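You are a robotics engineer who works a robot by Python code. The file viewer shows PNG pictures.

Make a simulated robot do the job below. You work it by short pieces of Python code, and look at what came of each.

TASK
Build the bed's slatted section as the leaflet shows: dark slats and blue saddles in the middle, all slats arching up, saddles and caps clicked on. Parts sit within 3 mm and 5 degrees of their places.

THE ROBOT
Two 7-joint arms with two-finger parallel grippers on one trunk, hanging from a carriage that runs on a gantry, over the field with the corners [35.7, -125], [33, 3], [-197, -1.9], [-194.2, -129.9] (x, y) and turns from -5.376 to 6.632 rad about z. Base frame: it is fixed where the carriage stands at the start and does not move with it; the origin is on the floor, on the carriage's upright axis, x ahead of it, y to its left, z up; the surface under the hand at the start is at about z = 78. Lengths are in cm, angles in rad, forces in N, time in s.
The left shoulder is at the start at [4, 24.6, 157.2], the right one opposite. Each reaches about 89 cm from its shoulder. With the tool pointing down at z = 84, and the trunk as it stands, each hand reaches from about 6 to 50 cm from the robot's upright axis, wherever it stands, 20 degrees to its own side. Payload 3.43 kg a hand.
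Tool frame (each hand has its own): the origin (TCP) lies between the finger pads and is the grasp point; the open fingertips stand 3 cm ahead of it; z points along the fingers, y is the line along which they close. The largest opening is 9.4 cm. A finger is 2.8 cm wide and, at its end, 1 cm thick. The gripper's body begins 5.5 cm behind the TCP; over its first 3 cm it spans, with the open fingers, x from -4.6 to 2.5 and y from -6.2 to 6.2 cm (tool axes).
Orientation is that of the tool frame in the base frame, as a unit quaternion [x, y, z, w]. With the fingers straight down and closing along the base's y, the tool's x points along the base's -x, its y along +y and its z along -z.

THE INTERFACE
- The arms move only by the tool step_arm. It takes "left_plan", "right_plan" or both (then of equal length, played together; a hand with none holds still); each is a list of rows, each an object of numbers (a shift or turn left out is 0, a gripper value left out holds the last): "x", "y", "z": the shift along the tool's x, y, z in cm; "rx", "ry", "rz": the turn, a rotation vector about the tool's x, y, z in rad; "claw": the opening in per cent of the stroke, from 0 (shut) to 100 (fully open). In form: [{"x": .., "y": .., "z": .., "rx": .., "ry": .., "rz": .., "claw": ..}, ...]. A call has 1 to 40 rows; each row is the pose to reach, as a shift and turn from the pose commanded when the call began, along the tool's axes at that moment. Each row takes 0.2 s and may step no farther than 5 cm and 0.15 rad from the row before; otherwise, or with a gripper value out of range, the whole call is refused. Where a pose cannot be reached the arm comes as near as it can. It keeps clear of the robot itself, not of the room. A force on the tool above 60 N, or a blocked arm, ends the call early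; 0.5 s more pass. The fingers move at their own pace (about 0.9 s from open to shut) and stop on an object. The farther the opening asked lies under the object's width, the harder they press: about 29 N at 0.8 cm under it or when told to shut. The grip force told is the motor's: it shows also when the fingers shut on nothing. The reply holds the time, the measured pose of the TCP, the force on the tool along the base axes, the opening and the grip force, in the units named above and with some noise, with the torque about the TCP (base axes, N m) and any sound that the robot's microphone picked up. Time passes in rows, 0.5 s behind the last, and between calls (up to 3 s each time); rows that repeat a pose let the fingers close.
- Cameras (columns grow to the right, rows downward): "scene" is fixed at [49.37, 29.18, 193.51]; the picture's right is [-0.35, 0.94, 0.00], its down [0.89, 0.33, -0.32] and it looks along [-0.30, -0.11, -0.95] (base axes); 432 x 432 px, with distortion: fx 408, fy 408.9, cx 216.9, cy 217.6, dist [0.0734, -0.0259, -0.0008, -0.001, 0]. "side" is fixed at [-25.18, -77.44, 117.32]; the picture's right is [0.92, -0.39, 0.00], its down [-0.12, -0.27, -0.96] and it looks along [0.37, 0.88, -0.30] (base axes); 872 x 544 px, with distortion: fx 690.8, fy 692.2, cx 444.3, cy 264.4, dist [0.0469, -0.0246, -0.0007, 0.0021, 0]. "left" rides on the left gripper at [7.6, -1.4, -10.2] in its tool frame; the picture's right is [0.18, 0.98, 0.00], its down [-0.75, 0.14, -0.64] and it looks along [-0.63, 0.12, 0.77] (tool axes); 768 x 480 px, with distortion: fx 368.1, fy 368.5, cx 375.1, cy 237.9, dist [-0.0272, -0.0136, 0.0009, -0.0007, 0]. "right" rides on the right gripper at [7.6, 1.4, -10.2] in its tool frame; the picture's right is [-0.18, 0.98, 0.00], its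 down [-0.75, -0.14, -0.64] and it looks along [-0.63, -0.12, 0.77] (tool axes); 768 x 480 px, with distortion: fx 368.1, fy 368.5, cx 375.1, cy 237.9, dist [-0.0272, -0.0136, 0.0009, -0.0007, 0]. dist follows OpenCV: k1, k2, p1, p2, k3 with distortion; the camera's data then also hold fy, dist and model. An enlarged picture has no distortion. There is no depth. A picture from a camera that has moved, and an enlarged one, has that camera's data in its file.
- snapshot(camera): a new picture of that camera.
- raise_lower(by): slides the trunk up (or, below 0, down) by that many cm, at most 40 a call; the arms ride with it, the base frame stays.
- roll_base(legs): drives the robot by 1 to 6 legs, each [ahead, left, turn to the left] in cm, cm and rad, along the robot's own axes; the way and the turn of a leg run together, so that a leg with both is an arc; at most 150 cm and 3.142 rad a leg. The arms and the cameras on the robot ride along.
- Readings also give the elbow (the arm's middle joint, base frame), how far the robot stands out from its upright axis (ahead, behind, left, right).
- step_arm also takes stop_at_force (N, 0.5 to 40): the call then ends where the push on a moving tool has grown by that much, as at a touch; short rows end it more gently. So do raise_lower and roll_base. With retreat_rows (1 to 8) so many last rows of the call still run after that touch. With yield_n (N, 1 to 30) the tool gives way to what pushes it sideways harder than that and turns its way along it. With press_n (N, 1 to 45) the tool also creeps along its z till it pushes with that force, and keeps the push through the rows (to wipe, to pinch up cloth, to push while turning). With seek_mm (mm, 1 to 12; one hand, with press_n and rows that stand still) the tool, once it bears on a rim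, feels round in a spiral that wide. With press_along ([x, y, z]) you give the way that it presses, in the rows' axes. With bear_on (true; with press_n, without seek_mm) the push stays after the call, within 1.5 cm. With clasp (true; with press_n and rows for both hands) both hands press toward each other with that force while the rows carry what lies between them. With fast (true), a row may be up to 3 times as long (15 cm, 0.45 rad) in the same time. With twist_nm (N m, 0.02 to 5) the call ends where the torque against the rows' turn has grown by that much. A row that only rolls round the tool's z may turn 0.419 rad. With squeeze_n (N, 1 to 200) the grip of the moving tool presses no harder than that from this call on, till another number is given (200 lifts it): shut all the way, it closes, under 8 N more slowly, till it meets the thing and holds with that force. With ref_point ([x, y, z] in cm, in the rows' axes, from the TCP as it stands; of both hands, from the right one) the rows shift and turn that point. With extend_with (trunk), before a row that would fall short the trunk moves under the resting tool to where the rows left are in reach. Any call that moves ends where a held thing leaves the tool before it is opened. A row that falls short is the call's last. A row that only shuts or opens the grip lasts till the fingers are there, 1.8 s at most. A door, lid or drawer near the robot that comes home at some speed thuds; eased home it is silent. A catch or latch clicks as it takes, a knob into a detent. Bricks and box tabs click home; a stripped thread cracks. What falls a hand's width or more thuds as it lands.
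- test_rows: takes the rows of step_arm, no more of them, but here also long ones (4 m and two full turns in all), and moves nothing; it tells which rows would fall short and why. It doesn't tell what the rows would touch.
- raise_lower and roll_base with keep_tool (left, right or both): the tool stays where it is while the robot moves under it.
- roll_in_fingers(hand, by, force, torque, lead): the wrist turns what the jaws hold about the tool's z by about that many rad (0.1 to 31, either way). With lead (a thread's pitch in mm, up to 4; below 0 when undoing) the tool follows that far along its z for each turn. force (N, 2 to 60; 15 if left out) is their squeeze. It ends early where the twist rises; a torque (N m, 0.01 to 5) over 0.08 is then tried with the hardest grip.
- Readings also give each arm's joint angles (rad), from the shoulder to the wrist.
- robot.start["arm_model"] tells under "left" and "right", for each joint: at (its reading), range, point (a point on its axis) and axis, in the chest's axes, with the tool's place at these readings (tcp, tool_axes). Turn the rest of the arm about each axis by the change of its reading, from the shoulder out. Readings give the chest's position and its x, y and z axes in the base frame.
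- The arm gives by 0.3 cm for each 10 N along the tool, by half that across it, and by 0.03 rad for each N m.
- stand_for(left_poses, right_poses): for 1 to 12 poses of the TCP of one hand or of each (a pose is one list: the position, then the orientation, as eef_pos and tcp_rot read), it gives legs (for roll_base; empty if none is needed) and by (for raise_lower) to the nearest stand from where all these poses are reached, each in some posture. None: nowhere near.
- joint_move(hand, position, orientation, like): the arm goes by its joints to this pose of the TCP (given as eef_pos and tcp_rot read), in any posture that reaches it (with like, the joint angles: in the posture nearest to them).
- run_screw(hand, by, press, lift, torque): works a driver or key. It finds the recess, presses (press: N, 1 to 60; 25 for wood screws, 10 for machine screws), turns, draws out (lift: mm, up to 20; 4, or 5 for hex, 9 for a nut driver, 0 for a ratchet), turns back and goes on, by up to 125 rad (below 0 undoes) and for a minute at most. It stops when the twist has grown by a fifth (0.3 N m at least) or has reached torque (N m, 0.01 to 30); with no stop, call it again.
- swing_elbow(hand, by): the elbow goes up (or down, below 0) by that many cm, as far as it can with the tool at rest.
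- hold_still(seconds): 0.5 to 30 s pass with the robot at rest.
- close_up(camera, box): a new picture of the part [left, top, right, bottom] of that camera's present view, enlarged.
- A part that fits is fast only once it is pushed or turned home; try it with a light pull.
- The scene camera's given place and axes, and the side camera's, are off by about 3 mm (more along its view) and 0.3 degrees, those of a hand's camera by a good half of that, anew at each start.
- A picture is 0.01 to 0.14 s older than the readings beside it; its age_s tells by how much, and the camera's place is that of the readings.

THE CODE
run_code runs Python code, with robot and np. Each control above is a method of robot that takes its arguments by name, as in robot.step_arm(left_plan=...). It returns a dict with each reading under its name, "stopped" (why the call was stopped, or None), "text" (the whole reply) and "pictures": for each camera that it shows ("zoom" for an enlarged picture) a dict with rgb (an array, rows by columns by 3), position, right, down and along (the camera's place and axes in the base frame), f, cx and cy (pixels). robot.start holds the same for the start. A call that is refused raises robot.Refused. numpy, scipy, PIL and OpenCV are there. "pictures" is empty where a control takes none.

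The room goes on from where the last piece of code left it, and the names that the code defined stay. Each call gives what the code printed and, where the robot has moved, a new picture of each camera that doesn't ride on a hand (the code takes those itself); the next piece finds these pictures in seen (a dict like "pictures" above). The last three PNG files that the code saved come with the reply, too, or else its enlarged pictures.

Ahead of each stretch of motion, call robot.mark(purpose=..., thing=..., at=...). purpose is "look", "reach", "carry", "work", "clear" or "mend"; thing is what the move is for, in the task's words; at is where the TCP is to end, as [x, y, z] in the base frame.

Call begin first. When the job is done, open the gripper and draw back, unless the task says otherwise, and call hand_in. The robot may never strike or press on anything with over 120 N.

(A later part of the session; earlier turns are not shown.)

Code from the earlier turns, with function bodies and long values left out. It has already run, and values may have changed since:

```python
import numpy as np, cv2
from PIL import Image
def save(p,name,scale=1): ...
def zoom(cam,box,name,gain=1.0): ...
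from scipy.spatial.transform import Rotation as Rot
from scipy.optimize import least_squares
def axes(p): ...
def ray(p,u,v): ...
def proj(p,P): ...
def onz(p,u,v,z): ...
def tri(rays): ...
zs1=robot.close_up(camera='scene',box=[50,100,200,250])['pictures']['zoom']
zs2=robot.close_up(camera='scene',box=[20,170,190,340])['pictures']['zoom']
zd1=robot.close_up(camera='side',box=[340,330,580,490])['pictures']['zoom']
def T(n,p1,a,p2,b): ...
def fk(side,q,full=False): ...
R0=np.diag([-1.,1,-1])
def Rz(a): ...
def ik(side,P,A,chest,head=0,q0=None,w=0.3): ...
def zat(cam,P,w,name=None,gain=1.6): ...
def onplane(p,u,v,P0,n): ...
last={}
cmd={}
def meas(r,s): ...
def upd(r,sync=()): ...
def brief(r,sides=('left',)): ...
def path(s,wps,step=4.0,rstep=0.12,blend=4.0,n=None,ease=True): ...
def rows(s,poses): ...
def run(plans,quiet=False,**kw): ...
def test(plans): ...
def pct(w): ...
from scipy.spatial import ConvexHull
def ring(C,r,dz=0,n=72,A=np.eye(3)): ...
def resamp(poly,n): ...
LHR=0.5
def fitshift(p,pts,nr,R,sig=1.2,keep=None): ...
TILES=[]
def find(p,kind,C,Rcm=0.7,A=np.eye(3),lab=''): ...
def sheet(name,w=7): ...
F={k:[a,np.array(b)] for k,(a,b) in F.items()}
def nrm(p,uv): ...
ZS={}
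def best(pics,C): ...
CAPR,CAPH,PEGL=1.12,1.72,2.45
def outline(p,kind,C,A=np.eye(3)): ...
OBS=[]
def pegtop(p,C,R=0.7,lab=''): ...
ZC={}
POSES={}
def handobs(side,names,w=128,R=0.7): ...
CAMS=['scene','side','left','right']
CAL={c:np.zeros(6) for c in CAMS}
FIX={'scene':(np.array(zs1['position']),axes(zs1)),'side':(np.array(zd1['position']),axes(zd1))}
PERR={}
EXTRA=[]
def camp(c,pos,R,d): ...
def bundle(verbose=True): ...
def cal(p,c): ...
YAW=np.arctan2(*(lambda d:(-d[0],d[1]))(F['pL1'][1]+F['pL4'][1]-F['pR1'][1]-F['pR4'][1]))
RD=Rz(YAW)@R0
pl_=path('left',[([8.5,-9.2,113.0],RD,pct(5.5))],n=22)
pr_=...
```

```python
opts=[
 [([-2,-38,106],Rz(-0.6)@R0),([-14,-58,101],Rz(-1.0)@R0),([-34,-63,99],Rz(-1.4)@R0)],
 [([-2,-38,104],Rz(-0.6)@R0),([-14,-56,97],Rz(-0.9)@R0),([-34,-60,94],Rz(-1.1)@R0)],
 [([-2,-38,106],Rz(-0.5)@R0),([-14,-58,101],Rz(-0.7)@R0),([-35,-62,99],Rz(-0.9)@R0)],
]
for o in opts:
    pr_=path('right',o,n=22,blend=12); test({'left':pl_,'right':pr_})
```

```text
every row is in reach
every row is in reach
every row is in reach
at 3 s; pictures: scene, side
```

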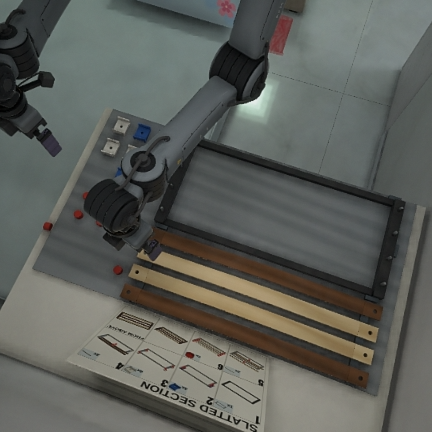

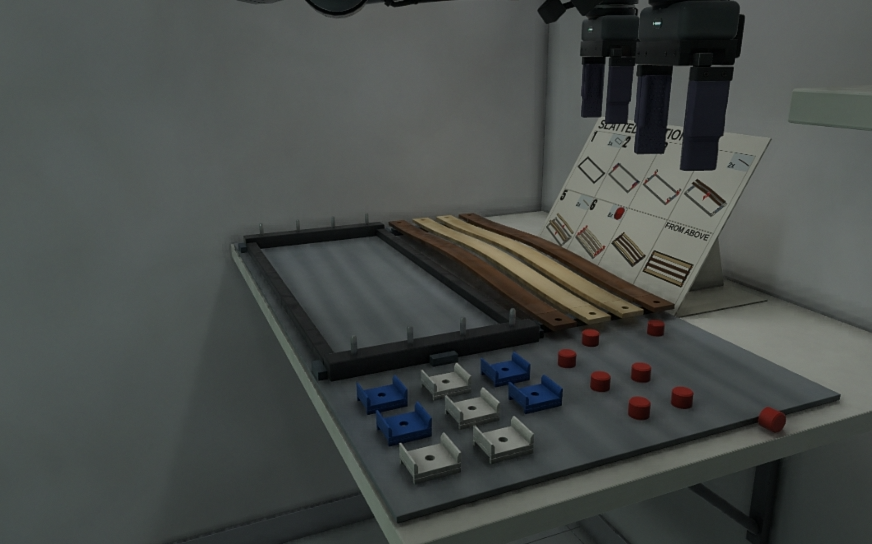

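```python
robot.mark(purpose='reach',thing='blue saddle',at=[11.75,-9.0,92])
pl_=path('left',[([11.5,-9.0,112.0],RD,pct(5.4))],n=22)
pr_=path('right',opts[1],n=22,blend=12)
r=run({'left':pl_,'right':pr_})
assert not r['stopped']
r=robot.raise_lower(by=-21); upd(r)
for s in cmd: cmd[s]=(cmd[s][0]-[0,0,21],cmd[s][1])
brief(r,('left','right')); print(r['text'])
p=robot.snapshot(camera='left')['pictures']['left']; save(p,'l.png')
```

```text
t 7.8 stopped: None
  left [ 11.62  -9.   111.94] dP [ 0.12  0.   -0.06] dR [-0.002 -0.004  0.001] F [0.2, -0.2, -0.1] M [-0.01, 0.0, 0.01] w 5.42 0.1
  right [-34.07 -59.78  94.19] dP [-0.07  0.22  0.19] dR [ 0.     0.    -0.001] F [0.4, 0.6, 0.1] M [-0.01, -0.01, -0.01] w 9.41 0.2
  > left joints allow a turn about the tool's z of: [0.524, -2.793]
  > right joints allow a turn about the tool's z of: [5.76, -5.236]
t 10.9 stopped: None
  left [11.41 -8.98 91.  ] dP [-0.09  0.02  0.  ] dR [-0.002 -0.004  0.001] F [0.6, -0.2, 0.7] M [0.0, 0.0, 0.0] w 5.42 0.0
  right [-34.1  -59.75  73.18] dP [-0.1   0.25  0.18] dR [-0.002  0.001 -0.003] F [-0.7, 0.1, -0.1] M [-0.02, 0.01, 0.01] w 9.41 0.0
clock: 10.9
left_eef_pos: [11.41, -8.98, 91.0]
left_tcp_rot: [-0.011, 1.0, -0.001, 0.002]
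left_wrist_force: [0.6, -0.2, 0.7]
left_moment: [0.0, 0.0, 0.0]
left_width: 5.42
left_gripper_force: 0.0
left_joint angles: [-0.003, 0.04, -0.567, 1.892, 0.106, -1.866, 0.773]
left_elbow: [-12.51, 17.4, 102.39]
right_eef_pos: [-34.1, -59.75, 73.18]
right_tcp_rot: [0.524, 0.852, -0.001, 0.0]
right_wrist_force: [-0.7, 0.1, -0.1]
right_moment: [-0.02, 0.01, 0.01]
right_width: 9.41
right_gripper_force: 0.0
right_joint angles: [-0.061, -0.183, 1.447, 1.559, -0.178, -1.363, -0.459]
right_elbow: [-29.04, -25.6, 102.21]
trunk travel left (down, up): [-51.5, 26.6]
robot x, y, heading: [-25.02, -3.93, -0.288]
stands out: [41.9, 9.4, 31.6, 61.2]
chest position: [-25.54, -3.99, 136.39]
chest axes: [[0.9591, -0.2831, 0.0], [0.2831, 0.9591, -0.0001], [0.0001, 0.0, 1.0]]
at 11 s; pictures: scene, side, l.png
```

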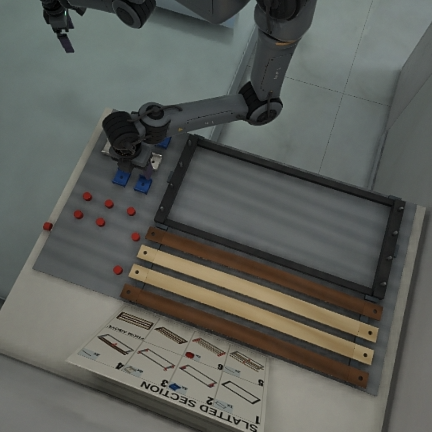

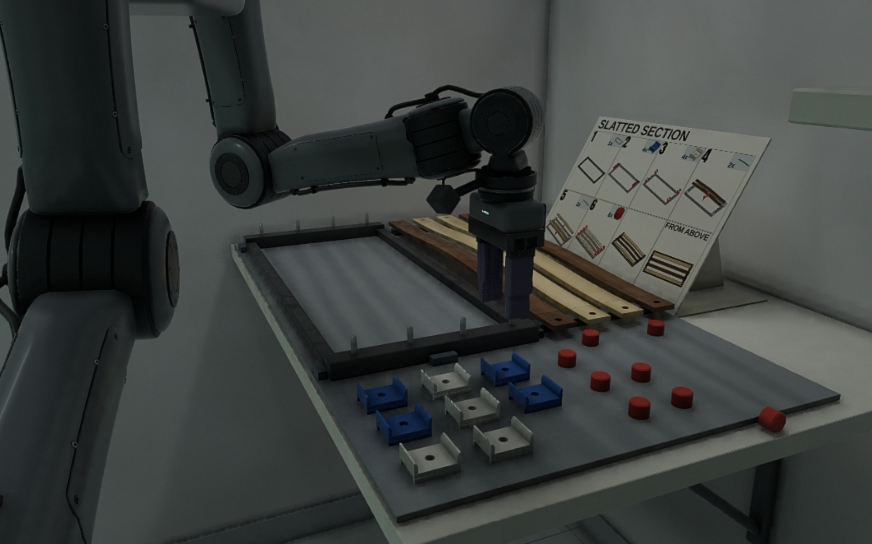

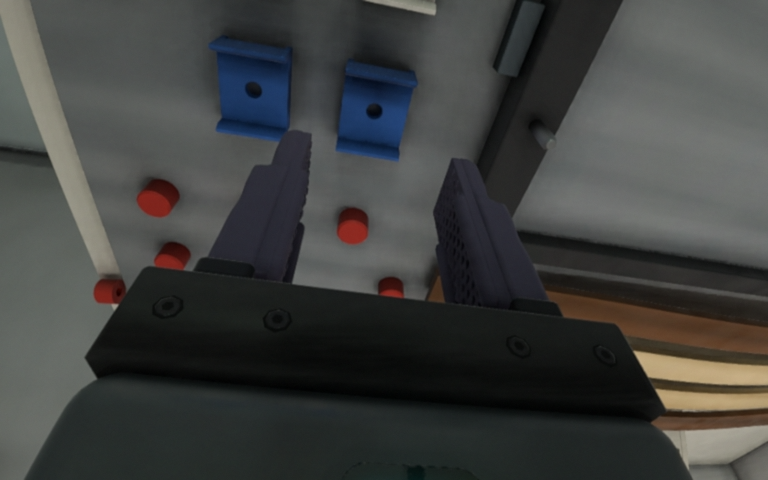

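```python
handobs('left',['b3','b4','c1','c3','pR4'])
z=zat('scene',(5,0,82),90)
for k in ['pR1','pR2','pR3','pR4']:
    uv,res,ok,gr=find(cal(z,'scene'),'peg',F[k][1],0.3,lab=k); OBS.append(('scene',0,k,nrm(z,uv)))
sheet('a.png',5); bundle()
for k in ['b3','b4','pR2','pR3','pR4','pL2']: print(k,F[k][1])
CT={s:None for s in cmd}
# mean camera-in-tool from all poses
for pid,(s,pos,R,(P,A)) in POSES.items(): print(pid,s,A.T@(pos-P))
def draw(p,pts,name,gain=1.8,col=(0,255,0)):
    a=np.clip(np.asarray(p['rgb'])*gain,0,255).astype(np.uint8).copy()
    for q in np.atleast_2d(proj(p,pts)): cv2.circle(a,tuple(np.round(q*16).astype(int)),24,col,-1,cv2.LINE_AA,4)
    Image.fromarray(a).save(name)
P,A=meas(last,'left'); w=last['left_width']/2
tips=np.array([P+A@np.array([x,sy*(w+t),3]) for x in(-1.4,1.4) for sy in(-1,1) for t in (0,1)])
draw(cal(zat('side',P-[0,0,2],110),'side'),tips,'b.png',3)
draw(cal(zat('left',P-[0,0,3],280),'left'),tips,'c.png',2)
```

```text
b3 0.27 0.94 -0.003 | b4 0.33 0.94 -0.001 | c1 0.38 0.93 0.001 | c3 0.45 0.96 0.009 | pR4 0.43 0.3 -0.003 | scene [0.019 0.13  0.327] [3.175 1.02  0.224] rms 0.009
side [-0.089  0.005  0.055] [-2.35   2.429 -1.278] rms 0.007
left [ 0.08  -0.052 -0.157] [4.658 1.352 1.629] rms 0.153
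right [ 0.018  0.013 -0.039] [ 1.305 -1.037 -1.175] rms 0.006
bad [(('left', 3, 'pR4'), array([ 0.05, -0.61]))]
b3 [ 11.921 -15.903  80.047]
b4 [11.757 -8.92  80.047]
pR2 [ 2.669 -0.108 83.92 ]
pR3 [10.167  0.049 83.918]
pR4 [17.674  0.195 83.923]
pL2 [ 1.343 63.875 83.918]
1 left [  7.753  -1.574 -10.24 ]
2 right [  7.637   1.598 -10.33 ]
3 left [  7.631  -1.372 -10.228]
at 11 s; pictures: a.png, b.png, c.png
```

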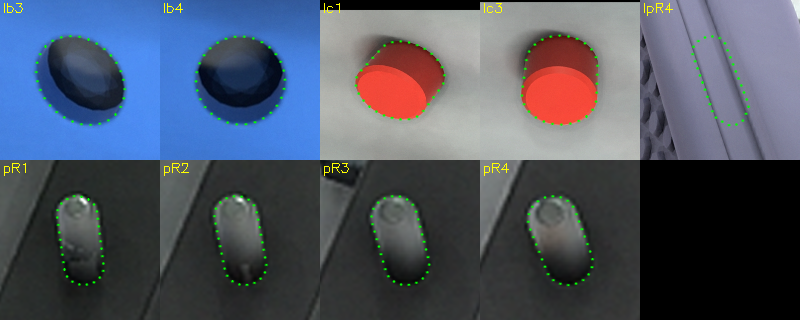

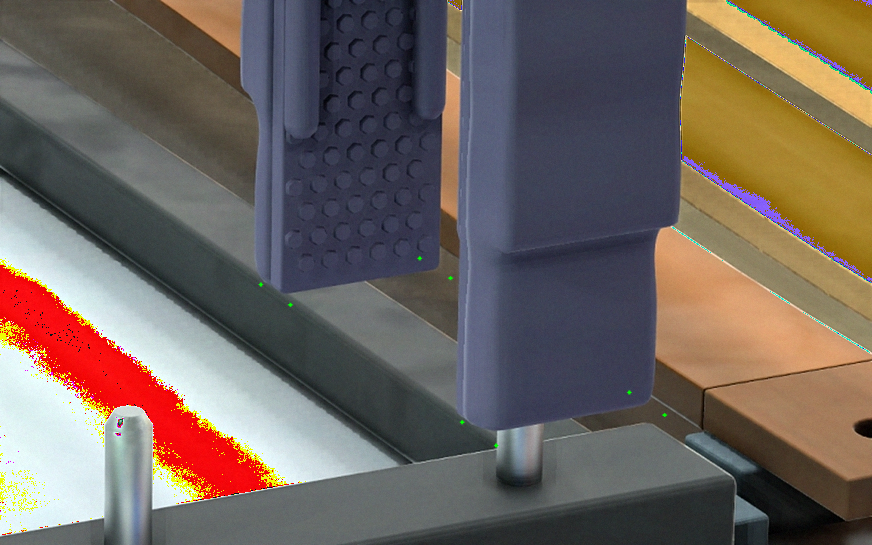

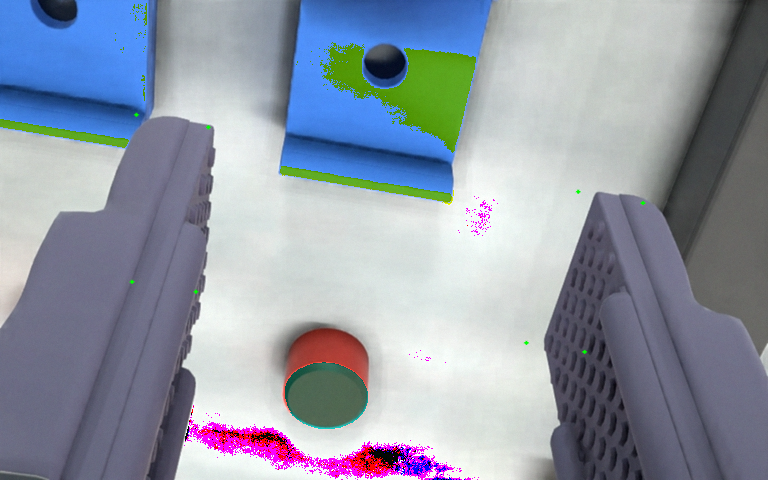

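```python
OBS[:]=[o for o in OBS if not(o[0]=='left' and o[2]=='pR4')]
bundle()
def draw(p,pts,name,gain=1.8,col=(0,255,0)):
    a=np.clip(np.asarray(p['rgb']).astype(float)*gain,0,255).astype(np.uint8).copy()
    if pts is not None:
        for q in np.atleast_2d(proj(p,pts)): cv2.circle(a,tuple(np.round(q*16).astype(int)),24,col,-1,cv2.LINE_AA,4)
    Image.fromarray(a).save(name)
for k in ['b3','b4','pR2','pR3','pR4','pL2']: print(k,F[k][1])
zf_s=zat('side',P-[0,0,2],110); draw(cal(zf_s,'side'),tips,'b.png',3)
zf_l=zat('left',P-[0,0,3],280); draw(cal(zf_l,'left'),tips,'c.png',1.3)
zb=robot.close_up(camera='left',box=[60,180,690,480])['pictures']['zoom']; draw(zb,None,'a.png',4)
```

```text
scene [0.167 0.067 0.369] [3.557 1.976 1.033] rms 0.007
side [-0.044  0.06   0.046] [-2.367  3.326 -0.781] rms 0.003
left [ 0.033 -0.007 -0.124] [ 2.81   0.528 -2.255] rms 0.003
right [ 0.019  0.001 -0.045] [ 1.054 -1.196 -0.448] rms 0.004
bad []
b3 [ 11.915 -15.894  79.993]
b4 [11.759 -8.904 79.994]
pR2 [ 2.633 -0.101 83.859]
pR3 [10.131  0.064 83.858]
pR4 [17.626  0.224 83.858]
pL2 [ 1.246 63.884 83.857]
at 11 s; pictures: b.png, c.png, a.png
```

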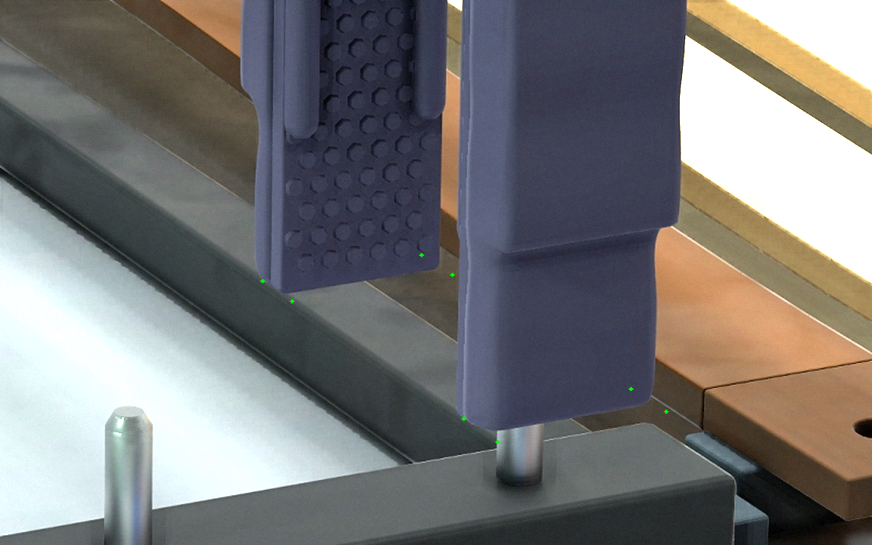

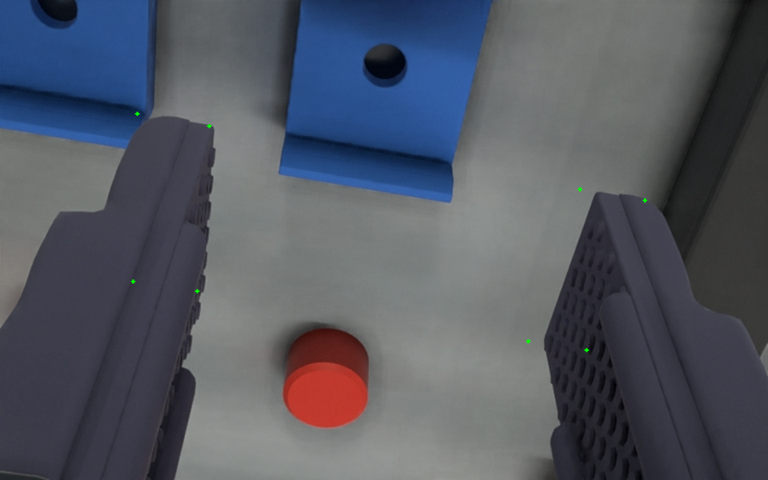

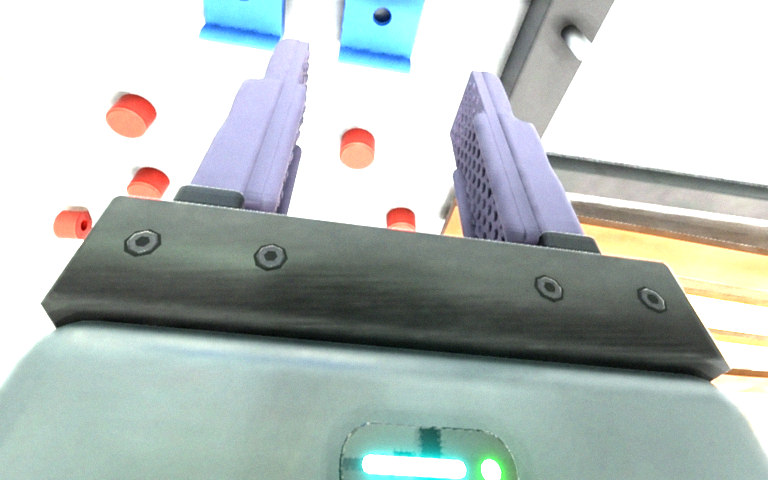

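```python
robot.mark(purpose='reach',thing='blue saddle',at=[11.76,-9.05,82.15])
G=np.array([11.76,-9.05,82.15])
pp=path('left',[(G+[0,0,3],RD),(G,RD)],step=3,blend=2)
pp+=[(G,RD,0)]
r=run({'left':pp})
p=robot.snapshot(camera='left')['pictures']['left']; save(p,'l.png')
z=zat('left',F['b4'][1],200); uv,res,ok,gr=find(cal(z,'left'),'sh',F['b4'][1],0.5,lab='b4'); print(uv,res,ok,gr)
H=onz(cal(z,'left'),*uv,F['b4'][1][2]); print('hole',H)
P,A=meas(r,'left'); print('in tool',A.T@(H-P),'cam',A.T@(p['position']-P), 'cam-cmd',cmd['left'][1].T@(p['position']-cmd['left'][0]))
draw(cal(z,'left'),ring(H,.475,n=16),'b.png',1.3)
draw(zat('side',F['b4'][1],110),None,'a.png',2.5)
```

```text
t 13.3 stopped: None
  left [11.61 -8.96 82.02] dP [-0.15  0.09 -0.13] dR [-0.002 -0.002  0.001] F [0.9, 0.4, 1.7] M [0.02, -0.03, 0.03] w 3.81 29.0
  > left joints allow a turn about the tool's z of: [4.887, -3.316]
[374.299 262.853] 0.33073474543843684 0.8583333333333333 -0.007067587706380115
hole [12.049 -8.911 79.994]
in tool [-0.436  0.043  2.027] cam [  7.393  -1.458 -10.382] cam-cmd [  7.56   -1.349 -10.24 ]
at 13 s; pictures: scene, side, l.png, b.png, a.png
```

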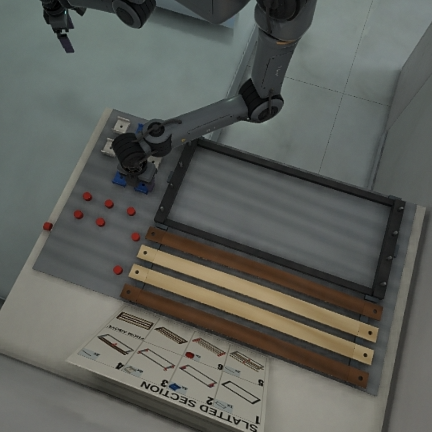

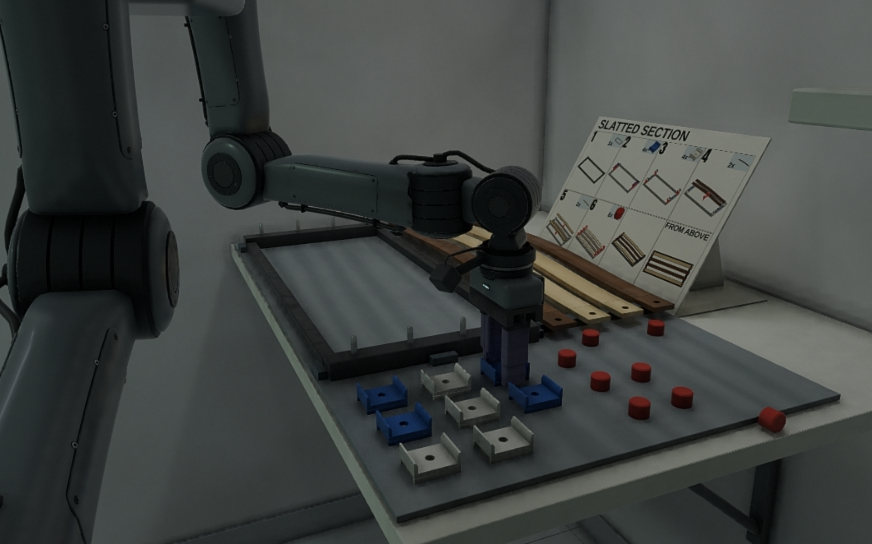

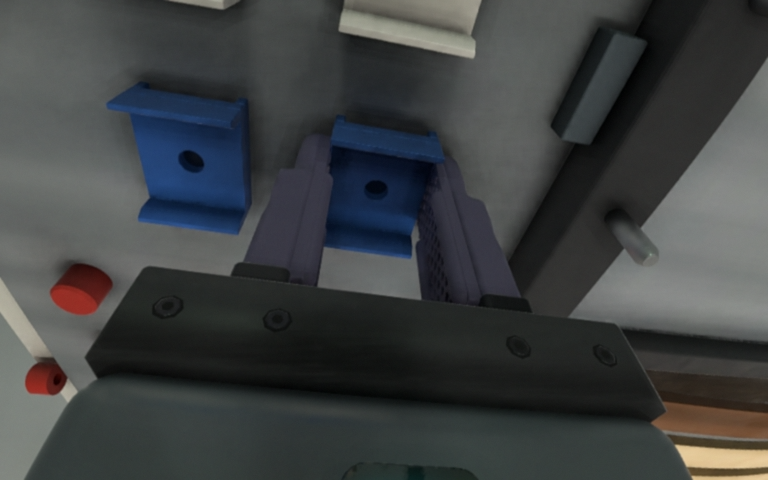

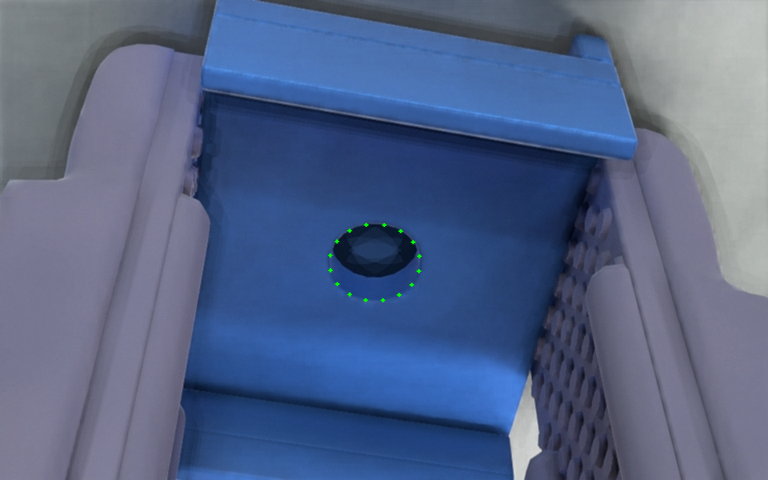

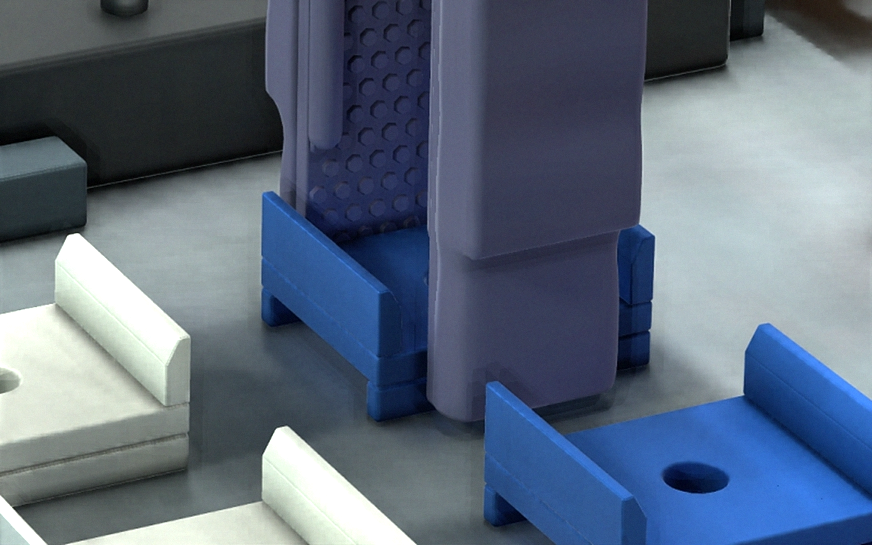

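```python
handobs('left',['b3','c1','pR3'])
pid=len(POSES)
z=zat('side',F['b3'][1],150)
sheet('a.png',4)
for o in OBS:
    if o[1]==pid:
        pos,R=camp('left',*POSES[pid][1:3],CAL['left']); d=R.T@np.r_[o[3],1]; X=F[o[2]][1]; print(o[2],pos+d*(X[2]-pos[2])/d[2]-X)
bundle()
for k,v in PERR.items(): print(k,v[:3],v[3:]*1000)
for k in ['b3','b4','pR2','pR3','pR4','pL2']: print(k,F[k][1])
for i in range(3):
    p=robot.snapshot(camera='left')['pictures']['left']; print(p['position'],p['age_s'])
```

```text
b3 0.33 0.95 -0.01 | c1 0.6 0.99 -0.007 | pR3 0.36 0.68 -0.01 | b3 [ 0.304 -0.183  0.   ]
c1 [ 0.391 -0.23   0.   ]
pR3 [ 0.269 -0.007  0.   ]
scene [0.16  0.105 0.32 ] [3.583 2.18  1.597] rms 0.007
side [0.074 0.024 0.056] [-2.406  3.856 -0.482] rms 0.003
left [ 0.088 -0.062 -0.117] [ 5.408  0.908 -2.315] rms 0.004
right [ 0.042  0.057 -0.026] [ 1.555 -1.699 -0.152] rms 0.003
bad []
1 [0.003 0.038 0.017] [ 0.708 -0.092  0.054]
2 [ 0.004  0.005 -0.001] [ 0.168 -0.182 -0.017]
3 [-0.074  0.031 -0.005] [0.251 0.633 0.335]
4 [ 0.083 -0.1   -0.016] [-0.484 -0.421 -0.658]
b3 [ 11.999 -15.9    80.031]
b4 [11.837 -8.912 80.031]
pR2 [ 2.705 -0.117 83.895]
pR3 [10.202  0.05  83.892]
pR4 [17.698  0.216 83.894]
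pL2 [ 1.28  63.866 83.892]
[  4.23 -10.56  92.39] 0.038
[  4.23 -10.56  92.39] 0.038
[  4.23 -10.56  92.39] 0.038
at 13 s; pictures: a.png
```

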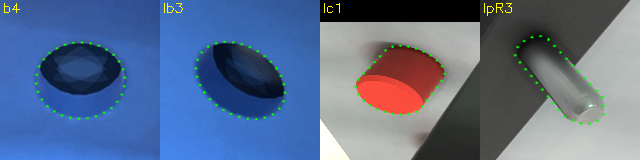

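```python
CIT={'left':(np.array([7.6,-1.42,-10.25]),np.array([[.1843,.9829,0],[-.7536,.1413,-.642],[-.631,.1183,.7667]])),'right':(np.array([7.6,1.42,-10.25]),np.array([[-.1843,.9829,0],[-.7536,-.1413,-.642],[-.631,-.1183,.7667]]))}
for s in CIT:
    U,_,Vt=np.linalg.svd(CIT[s][1]); CIT[s]=(CIT[s][0],U@Vt)
def fused(side,base,usecmd=True):
    P,A=meas(last,side); c,Rc=CIT[side]
    A2=axes(base).T@Rc; Am=Rot.from_matrix(np.array([A,A2])).mean().as_matrix()
    L=[P,np.array(base['position'])-Am@c]
    if usecmd and np.linalg.norm(cmd[side][0]-np.mean(L,0))<0.4: L+=[cmd[side][0]]
    return np.mean(L,0),Am
# refresh the priors of the poses kept so far
for pid,pc in [(1,None),(2,None),(3,np.array([11.5,-9,91.])),(4,G)]:
    s,pos,R,(P,A)=POSES[pid]; c,Rc=CIT[s]; L=[pos,P+A@c]+([pc+A@c] if pc is not None else []); POSES[pid]=(s,np.mean(L,0),R,(P,A))
bundle()
for k,v in PERR.items(): print(k,v[:3],v[3:]*1000)
ELOG=[]
def setpose(p,pos,R):
    q=dict(p); q['position']=pos; q['right'],q['down'],q['along']=R; return q
def locate(side,names,R=0.5,add=True,usecmd=True):
    """tool pose in the frame of F from the hand camera"""
    base=robot.snapshot(camera=side)['pictures'][side]; P,A=fused(side,base,usecmd); c,Rc=CIT[side]
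    pos0,R0_=P+A@c,Rc@A.T; pos,Rw=camp(side,pos0,R0_,CAL[side]); ob=[]
    for k in names:
        kind,C=F[k]; b=setpose(base,pos,Rw); u,v=proj(b,C)
        if not(15<u<753 and 15<v<465): print(k,'out'); continue
        s=base['f']/((C-pos)@Rw[2]); z=setpose(zat(side,C-[0,0,1 if kind in('peg','cap') else 0],max(128,s*7)),pos,Rw)
        uv,res,ok,gr=find(z,kind,C,R,lab=k)
        if ok>0.55 and abs(gr)<0.05: ob.append((k,nrm(z,uv)))
        else: print('reject',k,res,ok,gr)
    def f(d):
        p_,R_=camp(side,pos0,R0_,CAL[side]+d); o=[d/np.array([.1,.1,.1,.001,.001,.001])]
        for k,m in ob:
            q=R_@(F[k][1]-p_); o.append((q[:2]/q[2]-m)*q[2]/0.025)
        return np.concatenate(o)
    s=least_squares(f,np.zeros(6),loss='soft_l1',f_scale=2); pos,Rw=camp(side,pos0,R0_,CAL[side]+s.x)
    pn,Rn=camp(side,pos0,R0_,s.x); At=Rn.T@Rc; Pt=pn-At@c
    print('locate',[k for k,_ in ob],'res',np.abs(s.fun[6:]*0.025).max().round(3) if ob else None,'tool',Pt,'-cmd',Pt-cmd[side][0],'rot',Rot.from_matrix(At@cmd[side][1].T).as_rotvec()*1000)
    ELOG.append((side,cmd[side][0].copy(),Pt-cmd[side][0]))
    if add and len(ob)>1:
        pid=len(POSES)+1; POSES[pid]=(side,pos0,R0_,meas(last,side)); OBS.extend((side,pid,k,m) for k,m in ob)
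    return Pt,At,pos,Rw
def held(side,loc,kind,Ht,R=0.5,At_=None):
    """re-measure a held feature, given its guess in the tool frame; tool z of it is kept"""
    Pt,At,pos,Rw=loc; C=Pt+At@Ht
    z=setpose(zat(side,C,160),pos,Rw); uv,res,ok,gr=find(z,kind,C,R,A=At@R0,lab='held')
    H=onplane(z,*uv,C,At[:,2]); h=At.T@(H-Pt); print('held',h,round(res,2),round(ok,2),round(gr,3)); return h
loc=locate('left',['b3','c1','pR3'],add=False)
Ht=loc[1].T@(F['b4'][1]-loc[0]); print(Ht); Ht=held('left',loc,'sh',Ht)
sheet('a.png',4)
for k in ['b3','b4','pR2','pR3','pR4','pL2']: print(k,F[k][1])
```

```text
scene [0.142 0.103 0.354] [3.534 2.491 1.877] rms 0.007
side [0.129 0.074 0.009] [-2.399  4.148 -0.379] rms 0.003
left [ 0.054 -0.03  -0.089] [ 2.862  1.802 -1.781] rms 0.003
right [ 0.063  0.065 -0.028] [ 1.558 -2.05  -0.022] rms 0.003
bad []
1 [-0.015  0.03   0.011] [0.554 0.197 0.152]
2 [ 0.005  0.006 -0.001] [ 0.168 -0.217 -0.002]
3 [-0.038 -0.001 -0.013] [-0.006  0.384  0.168]
4 [ 0.065 -0.032 -0.001] [-0.242 -0.389 -0.526]
locate ['b3', 'c1', 'pR3'] res 0.007 tool [11.696 -8.956 82.106] -cmd [-0.064  0.094 -0.044] rot [-2.842 -2.784  0.52 ]
[-0.145 -0.013  2.111]
held [-0.154  0.1    2.111] 0.3 0.82 -0.002
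b3 [ 12.01  -15.964  79.996]
b4 [11.847 -8.973 79.996]
pR2 [ 2.71  -0.181 83.859]
pR3 [10.207 -0.011 83.856]
pR4 [17.703  0.158 83.857]
pL2 [ 1.266 63.803 83.856]
at 13 s; pictures: a.png
```

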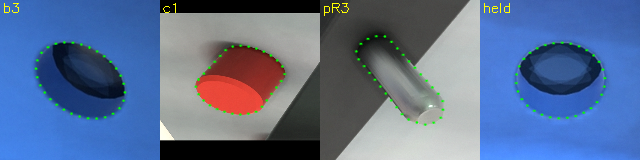

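```python
def aim(side,loc,Ht,target,Ades):
    """commanded pose that puts the held point Ht on target with true orientation Ades"""
    Pt,At=loc[:2]; dP=Pt-cmd[side][0]; dR=At@cmd[side][1].T
    return np.array(target)-Ades@Ht-dP, dR.T@Ades
RD=Rz(0.0222)@R0
Pg=F['pR3'][1]; ZR=Pg[2]-2.45
T_,A_=aim('left',loc,Ht,Pg+[0,0,1.15],RD); print(T_)
robot.mark(purpose='carry',thing='blue saddle',at=[T_[0],T_[1],84.0])
P0=cmd['left'][0]
pp=path('left',[([P0[0],P0[1],89],A_),([T_[0],T_[1],89],A_),(T_,A_)],step=3,blend=2.5)
r=run({'left':pp})
p=robot.snapshot(camera='left')['pictures']['left']; save(p,'l.png')
def saddle_pts(H,A):
    return np.array([H+A@R0@np.array([x,y,z]) for x in(-2.36,2.36) for y in(-1.9,1.9) for z in(-1.06,0,1.08)])
draw(cal(zat('side',Pg,110),'side'),saddle_pts(Pg+[0,0,1.15],RD),'a.png',2.5)
draw(cal(zat('scene',Pg,60),'scene'),saddle_pts(Pg+[0,0,1.15],RD),'b.png',2)
```

```text
[10.119 -0.207 87.16 ]
t 15.3 stopped: None
  left [10.04 -0.34 86.97] dP [-0.079 -0.133 -0.19 ] dR [-0.001  0.003  0.   ] F [0.0, 0.6, 0.4] M [0.01, 0.01, -0.02] w 3.81 29.3
  > left joints allow a turn about the tool's z of: [0.873, -2.967]
at 15 s; pictures: scene, side, l.png, a.png, b.png
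```

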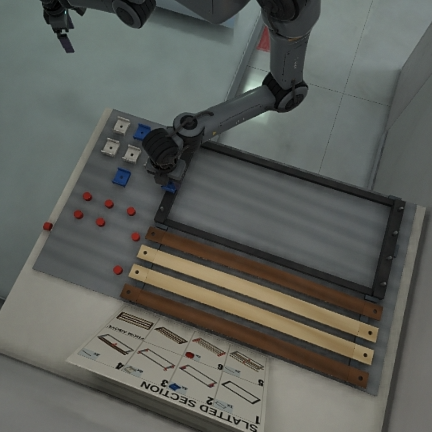

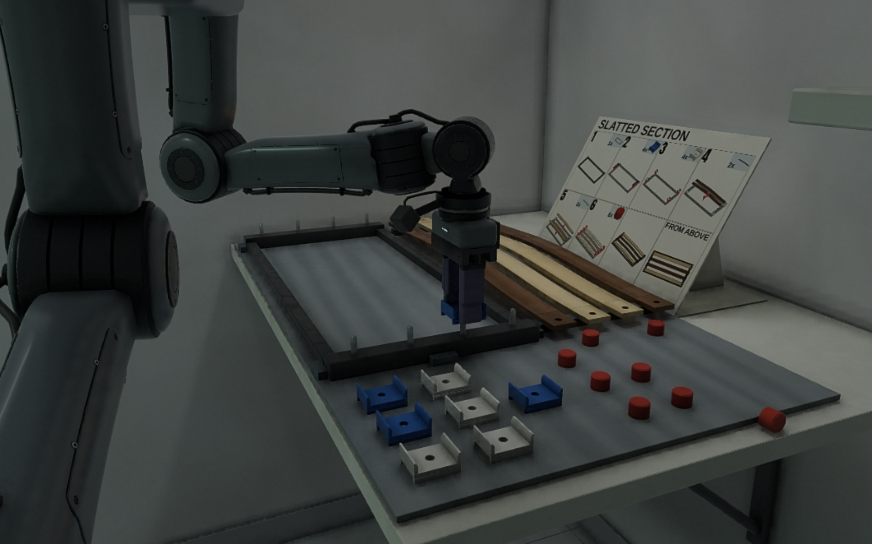

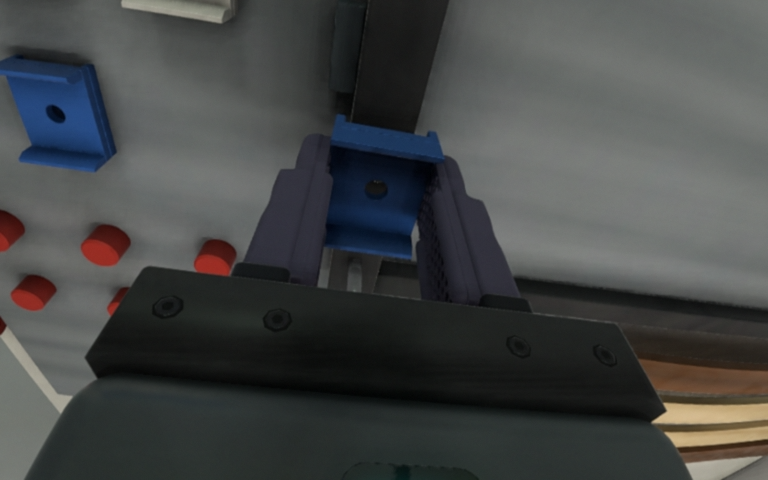

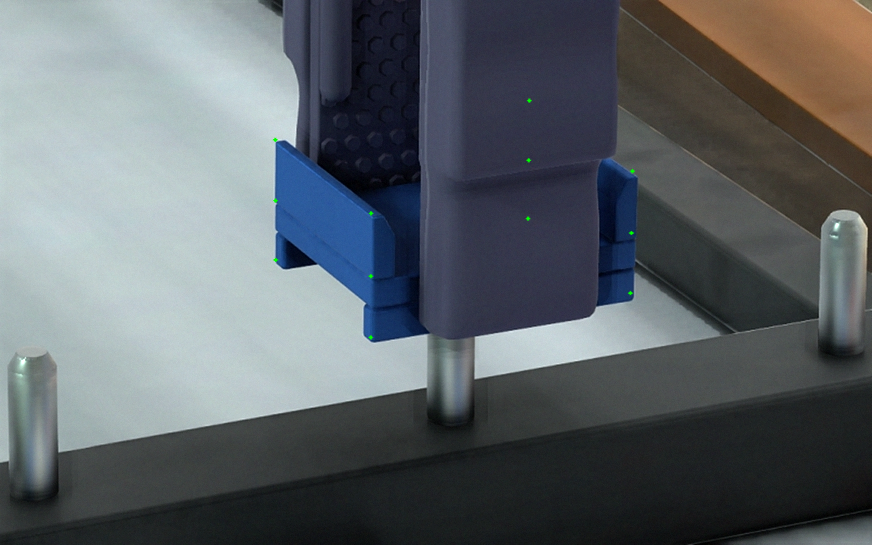

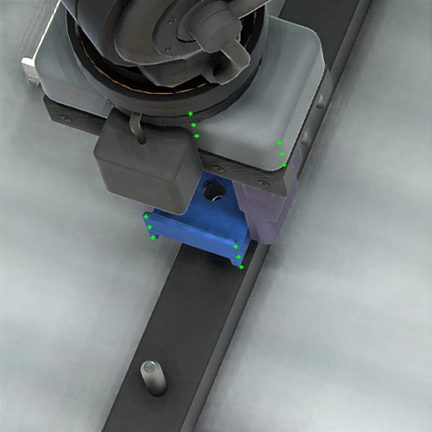

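```python
robot.mark(purpose='work',thing='blue saddle',at=[T_[0],T_[1],84.0])
P0=cmd['left'][0]
pp=[(np.array([P0[0],P0[1],z]),A_,None) for z in (86.6,86.0,85.4,84.9,84.5,84.2,84.0,83.8)]
r=run({'left':pp},stop_at_force=8)
print(r['text'])
draw(cal(zat('side',Pg,110),'side'),saddle_pts(np.r_[Pg[:2],ZR+.5],RD),'a.png',2.5)
```

```text
t 17.3 stopped: None
  left [ 9.85 -0.13 83.97] dP [-0.269  0.077  0.17 ] dR [-0.003 -0.003  0.   ] F [-1.0, 2.3, 7.0] M [0.03, -0.08, 0.02] w 3.81 29.5
  > left joints allow a turn about the tool's z of: [3.491, -3.142]
  > heard: snap
clock: 17.3
left_eef_pos: [9.85, -0.13, 83.97]
left_tcp_rot: [-0.011, 1.0, 0.0, 0.0]
left_wrist_force: [-1.0, 2.3, 7.0]
left_moment: [0.03, -0.08, 0.02]
left_width: 3.81
left_gripper_force: 29.5
left_joint angles: [-0.227, 0.106, -0.386, 1.915, 0.119, -1.663, 0.59]
left_elbow: [-18.6, 21.95, 102.75]
right_eef_pos: [-34.07, -59.72, 73.12]
right_tcp_rot: [0.523, 0.852, -0.001, 0.0]
right_wrist_force: [-0.1, -0.1, 0.0]
right_moment: [0.05, 0.02, -0.05]
right_width: 9.41
right_gripper_force: 0.0
right_joint angles: [-0.061, -0.183, 1.447, 1.557, -0.176, -1.361, -0.459]
right_elbow: [-29.04, -25.6, 102.21]
left joints allow a turn about the tool's z of: [3.491, -3.142]
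trunk travel left (down, up): [-51.5, 26.6]
robot x, y, heading: [-25.02, -3.93, -0.288]
stands out: [37.8, 9.4, 33.5, 61.1]
chest position: [-25.51, -3.94, 136.4]
chest axes: [[0.9591, -0.2831, 0.0001], [0.2831, 0.9591, 0.0006], [-0.0002, -0.0006, 1.0]]
heard: snap
at 17 s; pictures: scene, side, a.png
```

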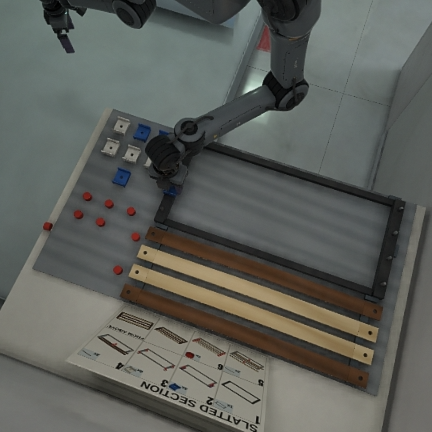

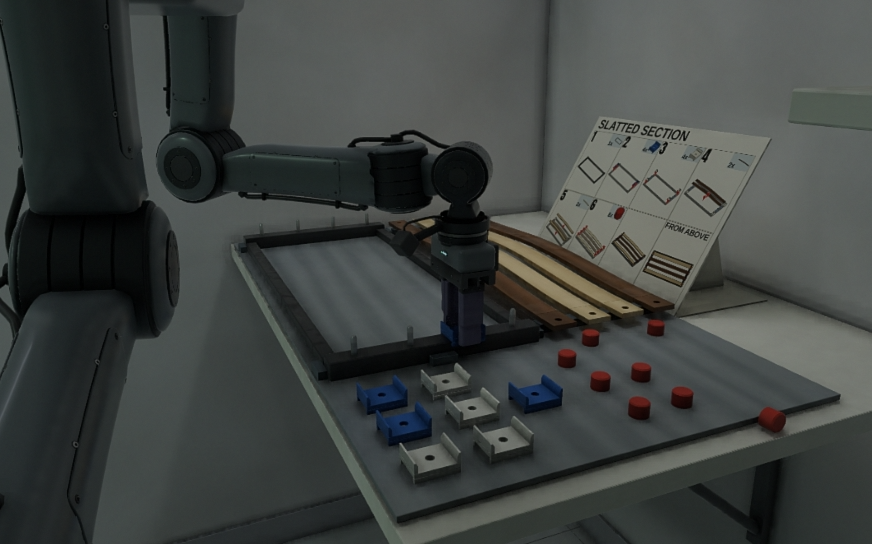

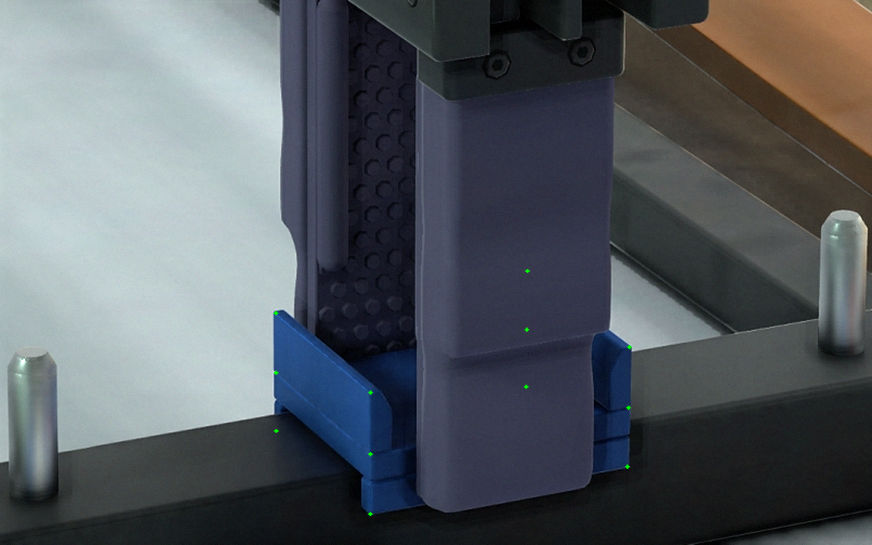

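```python
P0=cmd['left'][0]
pp=[(np.array([P0[0],P0[1],z]),A_,None) for z in (84.15,84.15,84.15)]
r=run({'left':pp})
draw(cal(zat('side',Pg,110),'side'),saddle_pts(np.r_[Pg[:2],ZR+.5],RD),'a.png',2.5)
```

```text
t 18.0 stopped: None
  left [ 9.86 -0.13 83.97] dP [-0.259  0.077 -0.18 ] dR [-0.001 -0.003  0.   ] F [0.2, 2.4, -0.2] M [-0.09, -0.26, -0.03] w 3.81 29.2
  > left joints allow a turn about the tool's z of: [3.316, -3.142]
at 18 s; pictures: scene, side, a.png
```

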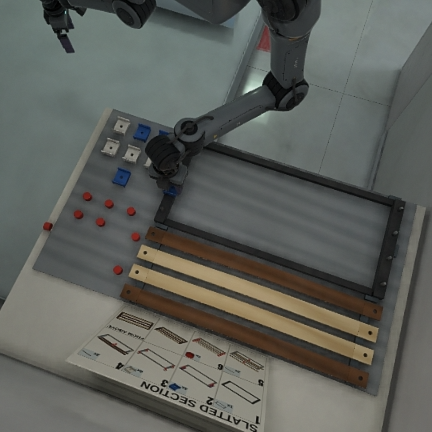

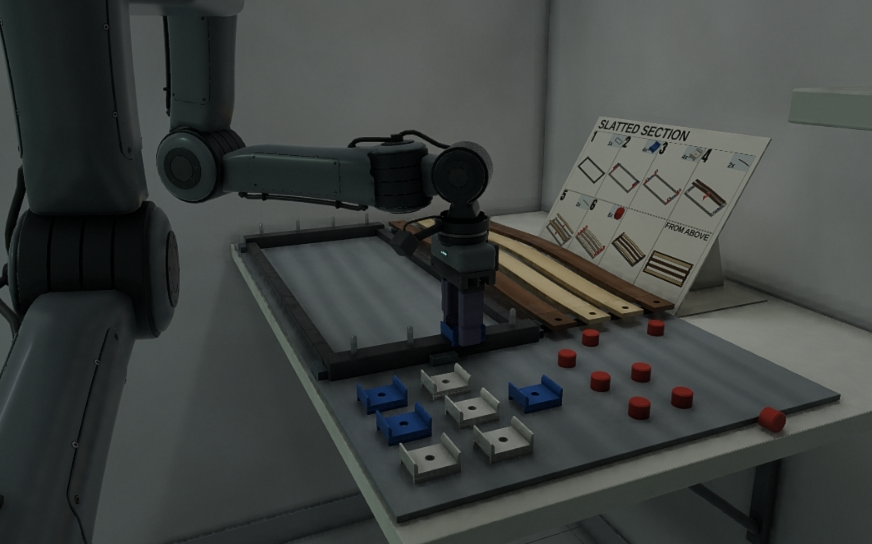

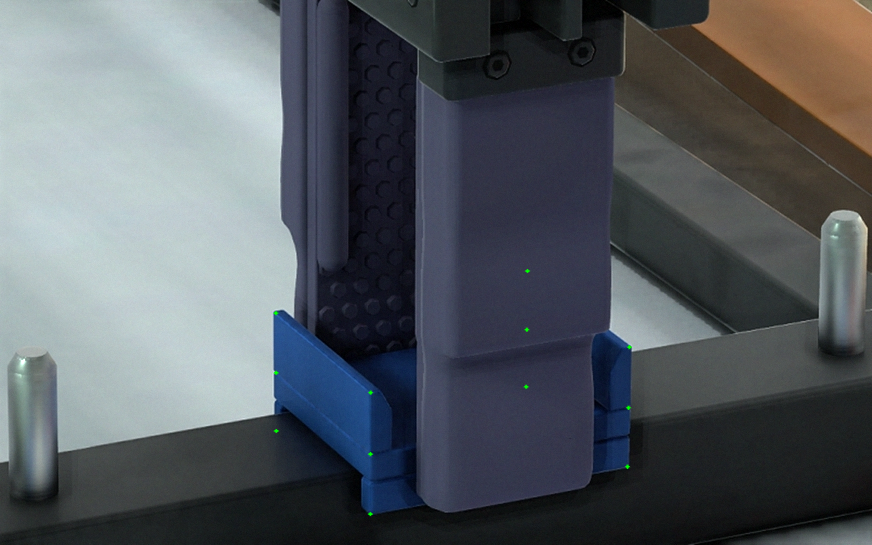

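```python
pp=[(np.array([P0[0],P0[1],z]),A_,None) for z in (84.33,84.33)]
r=run({'left':pp})
draw(cal(zat('side',Pg,110),'side'),saddle_pts(np.r_[Pg[:2],ZR+.5],RD),'a.png',2.5)
```

```text
t 18.6 stopped: None
  left [ 9.95 -0.13 84.3 ] dP [-0.169  0.077 -0.03 ] dR [-0.001  0.003 -0.002] F [-0.1, 2.0, -0.6] M [0.03, -0.02, -0.01] w 3.81 28.8
  > left joints allow a turn about the tool's z of: [3.316, -3.142]
  > heard: pop
at 19 s; pictures: scene, side, a.png
```

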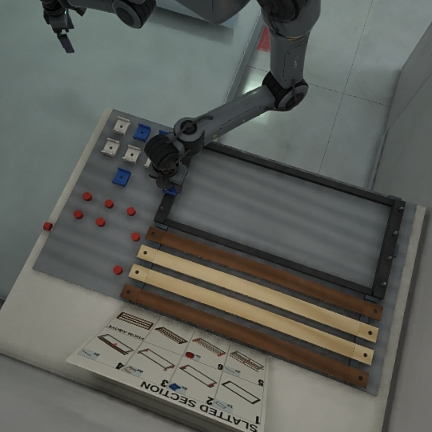

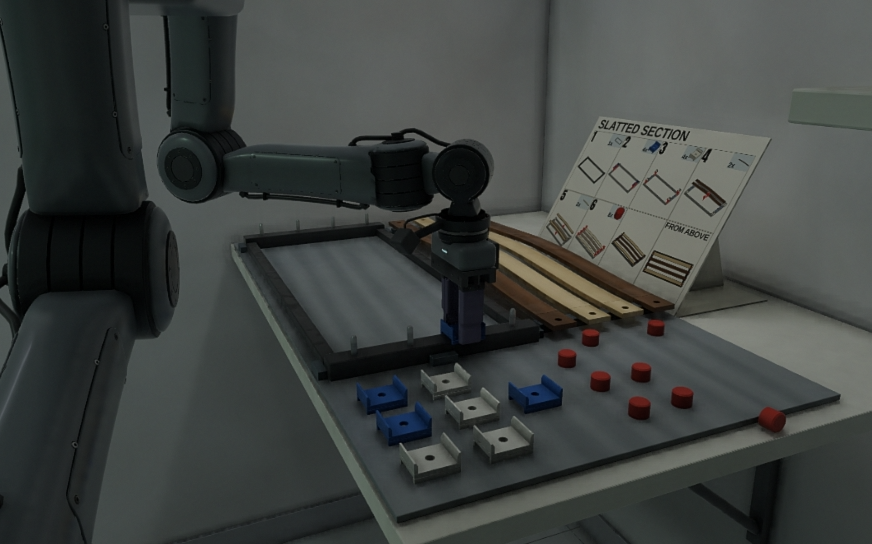

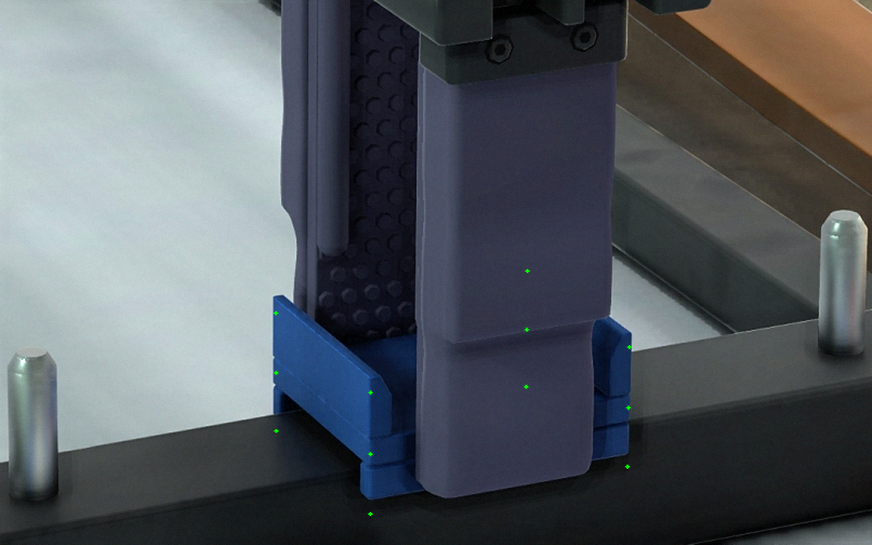

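```python
robot.mark(purpose='work',thing='blue saddle',at=[T_[0],T_[1],84.0])
A2=Rot.from_rotvec([-0.001,-0.006,0]).as_matrix()@A_
X=np.array([P0[0]-0.04,P0[1]+0.06])
pp=[(np.r_[X,z],A2,None) for z in (85.2,86.4,86.9,86.4,85.6,84.9,84.4,84.1,83.8,83.55,83.4,83.4,83.4)]
r=run({'left':pp})
draw(cal(zat('side',Pg,110),'side'),saddle_pts(np.r_[Pg[:2],ZR+.5],RD),'a.png',2.5)
```

```text
t 21.3 stopped: None
  left [ 9.98 -0.14 83.98] dP [-0.099  0.007  0.58 ] dR [-0.002  0.003  0.   ] F [-2.4, 2.8, 14.9] M [-0.2, 0.16, 0.03] w 3.81 28.8
  > left joints allow a turn about the tool's z of: [3.665, -3.142]
  > heard: snap
at 21 s; pictures: scene, side, a.png
```

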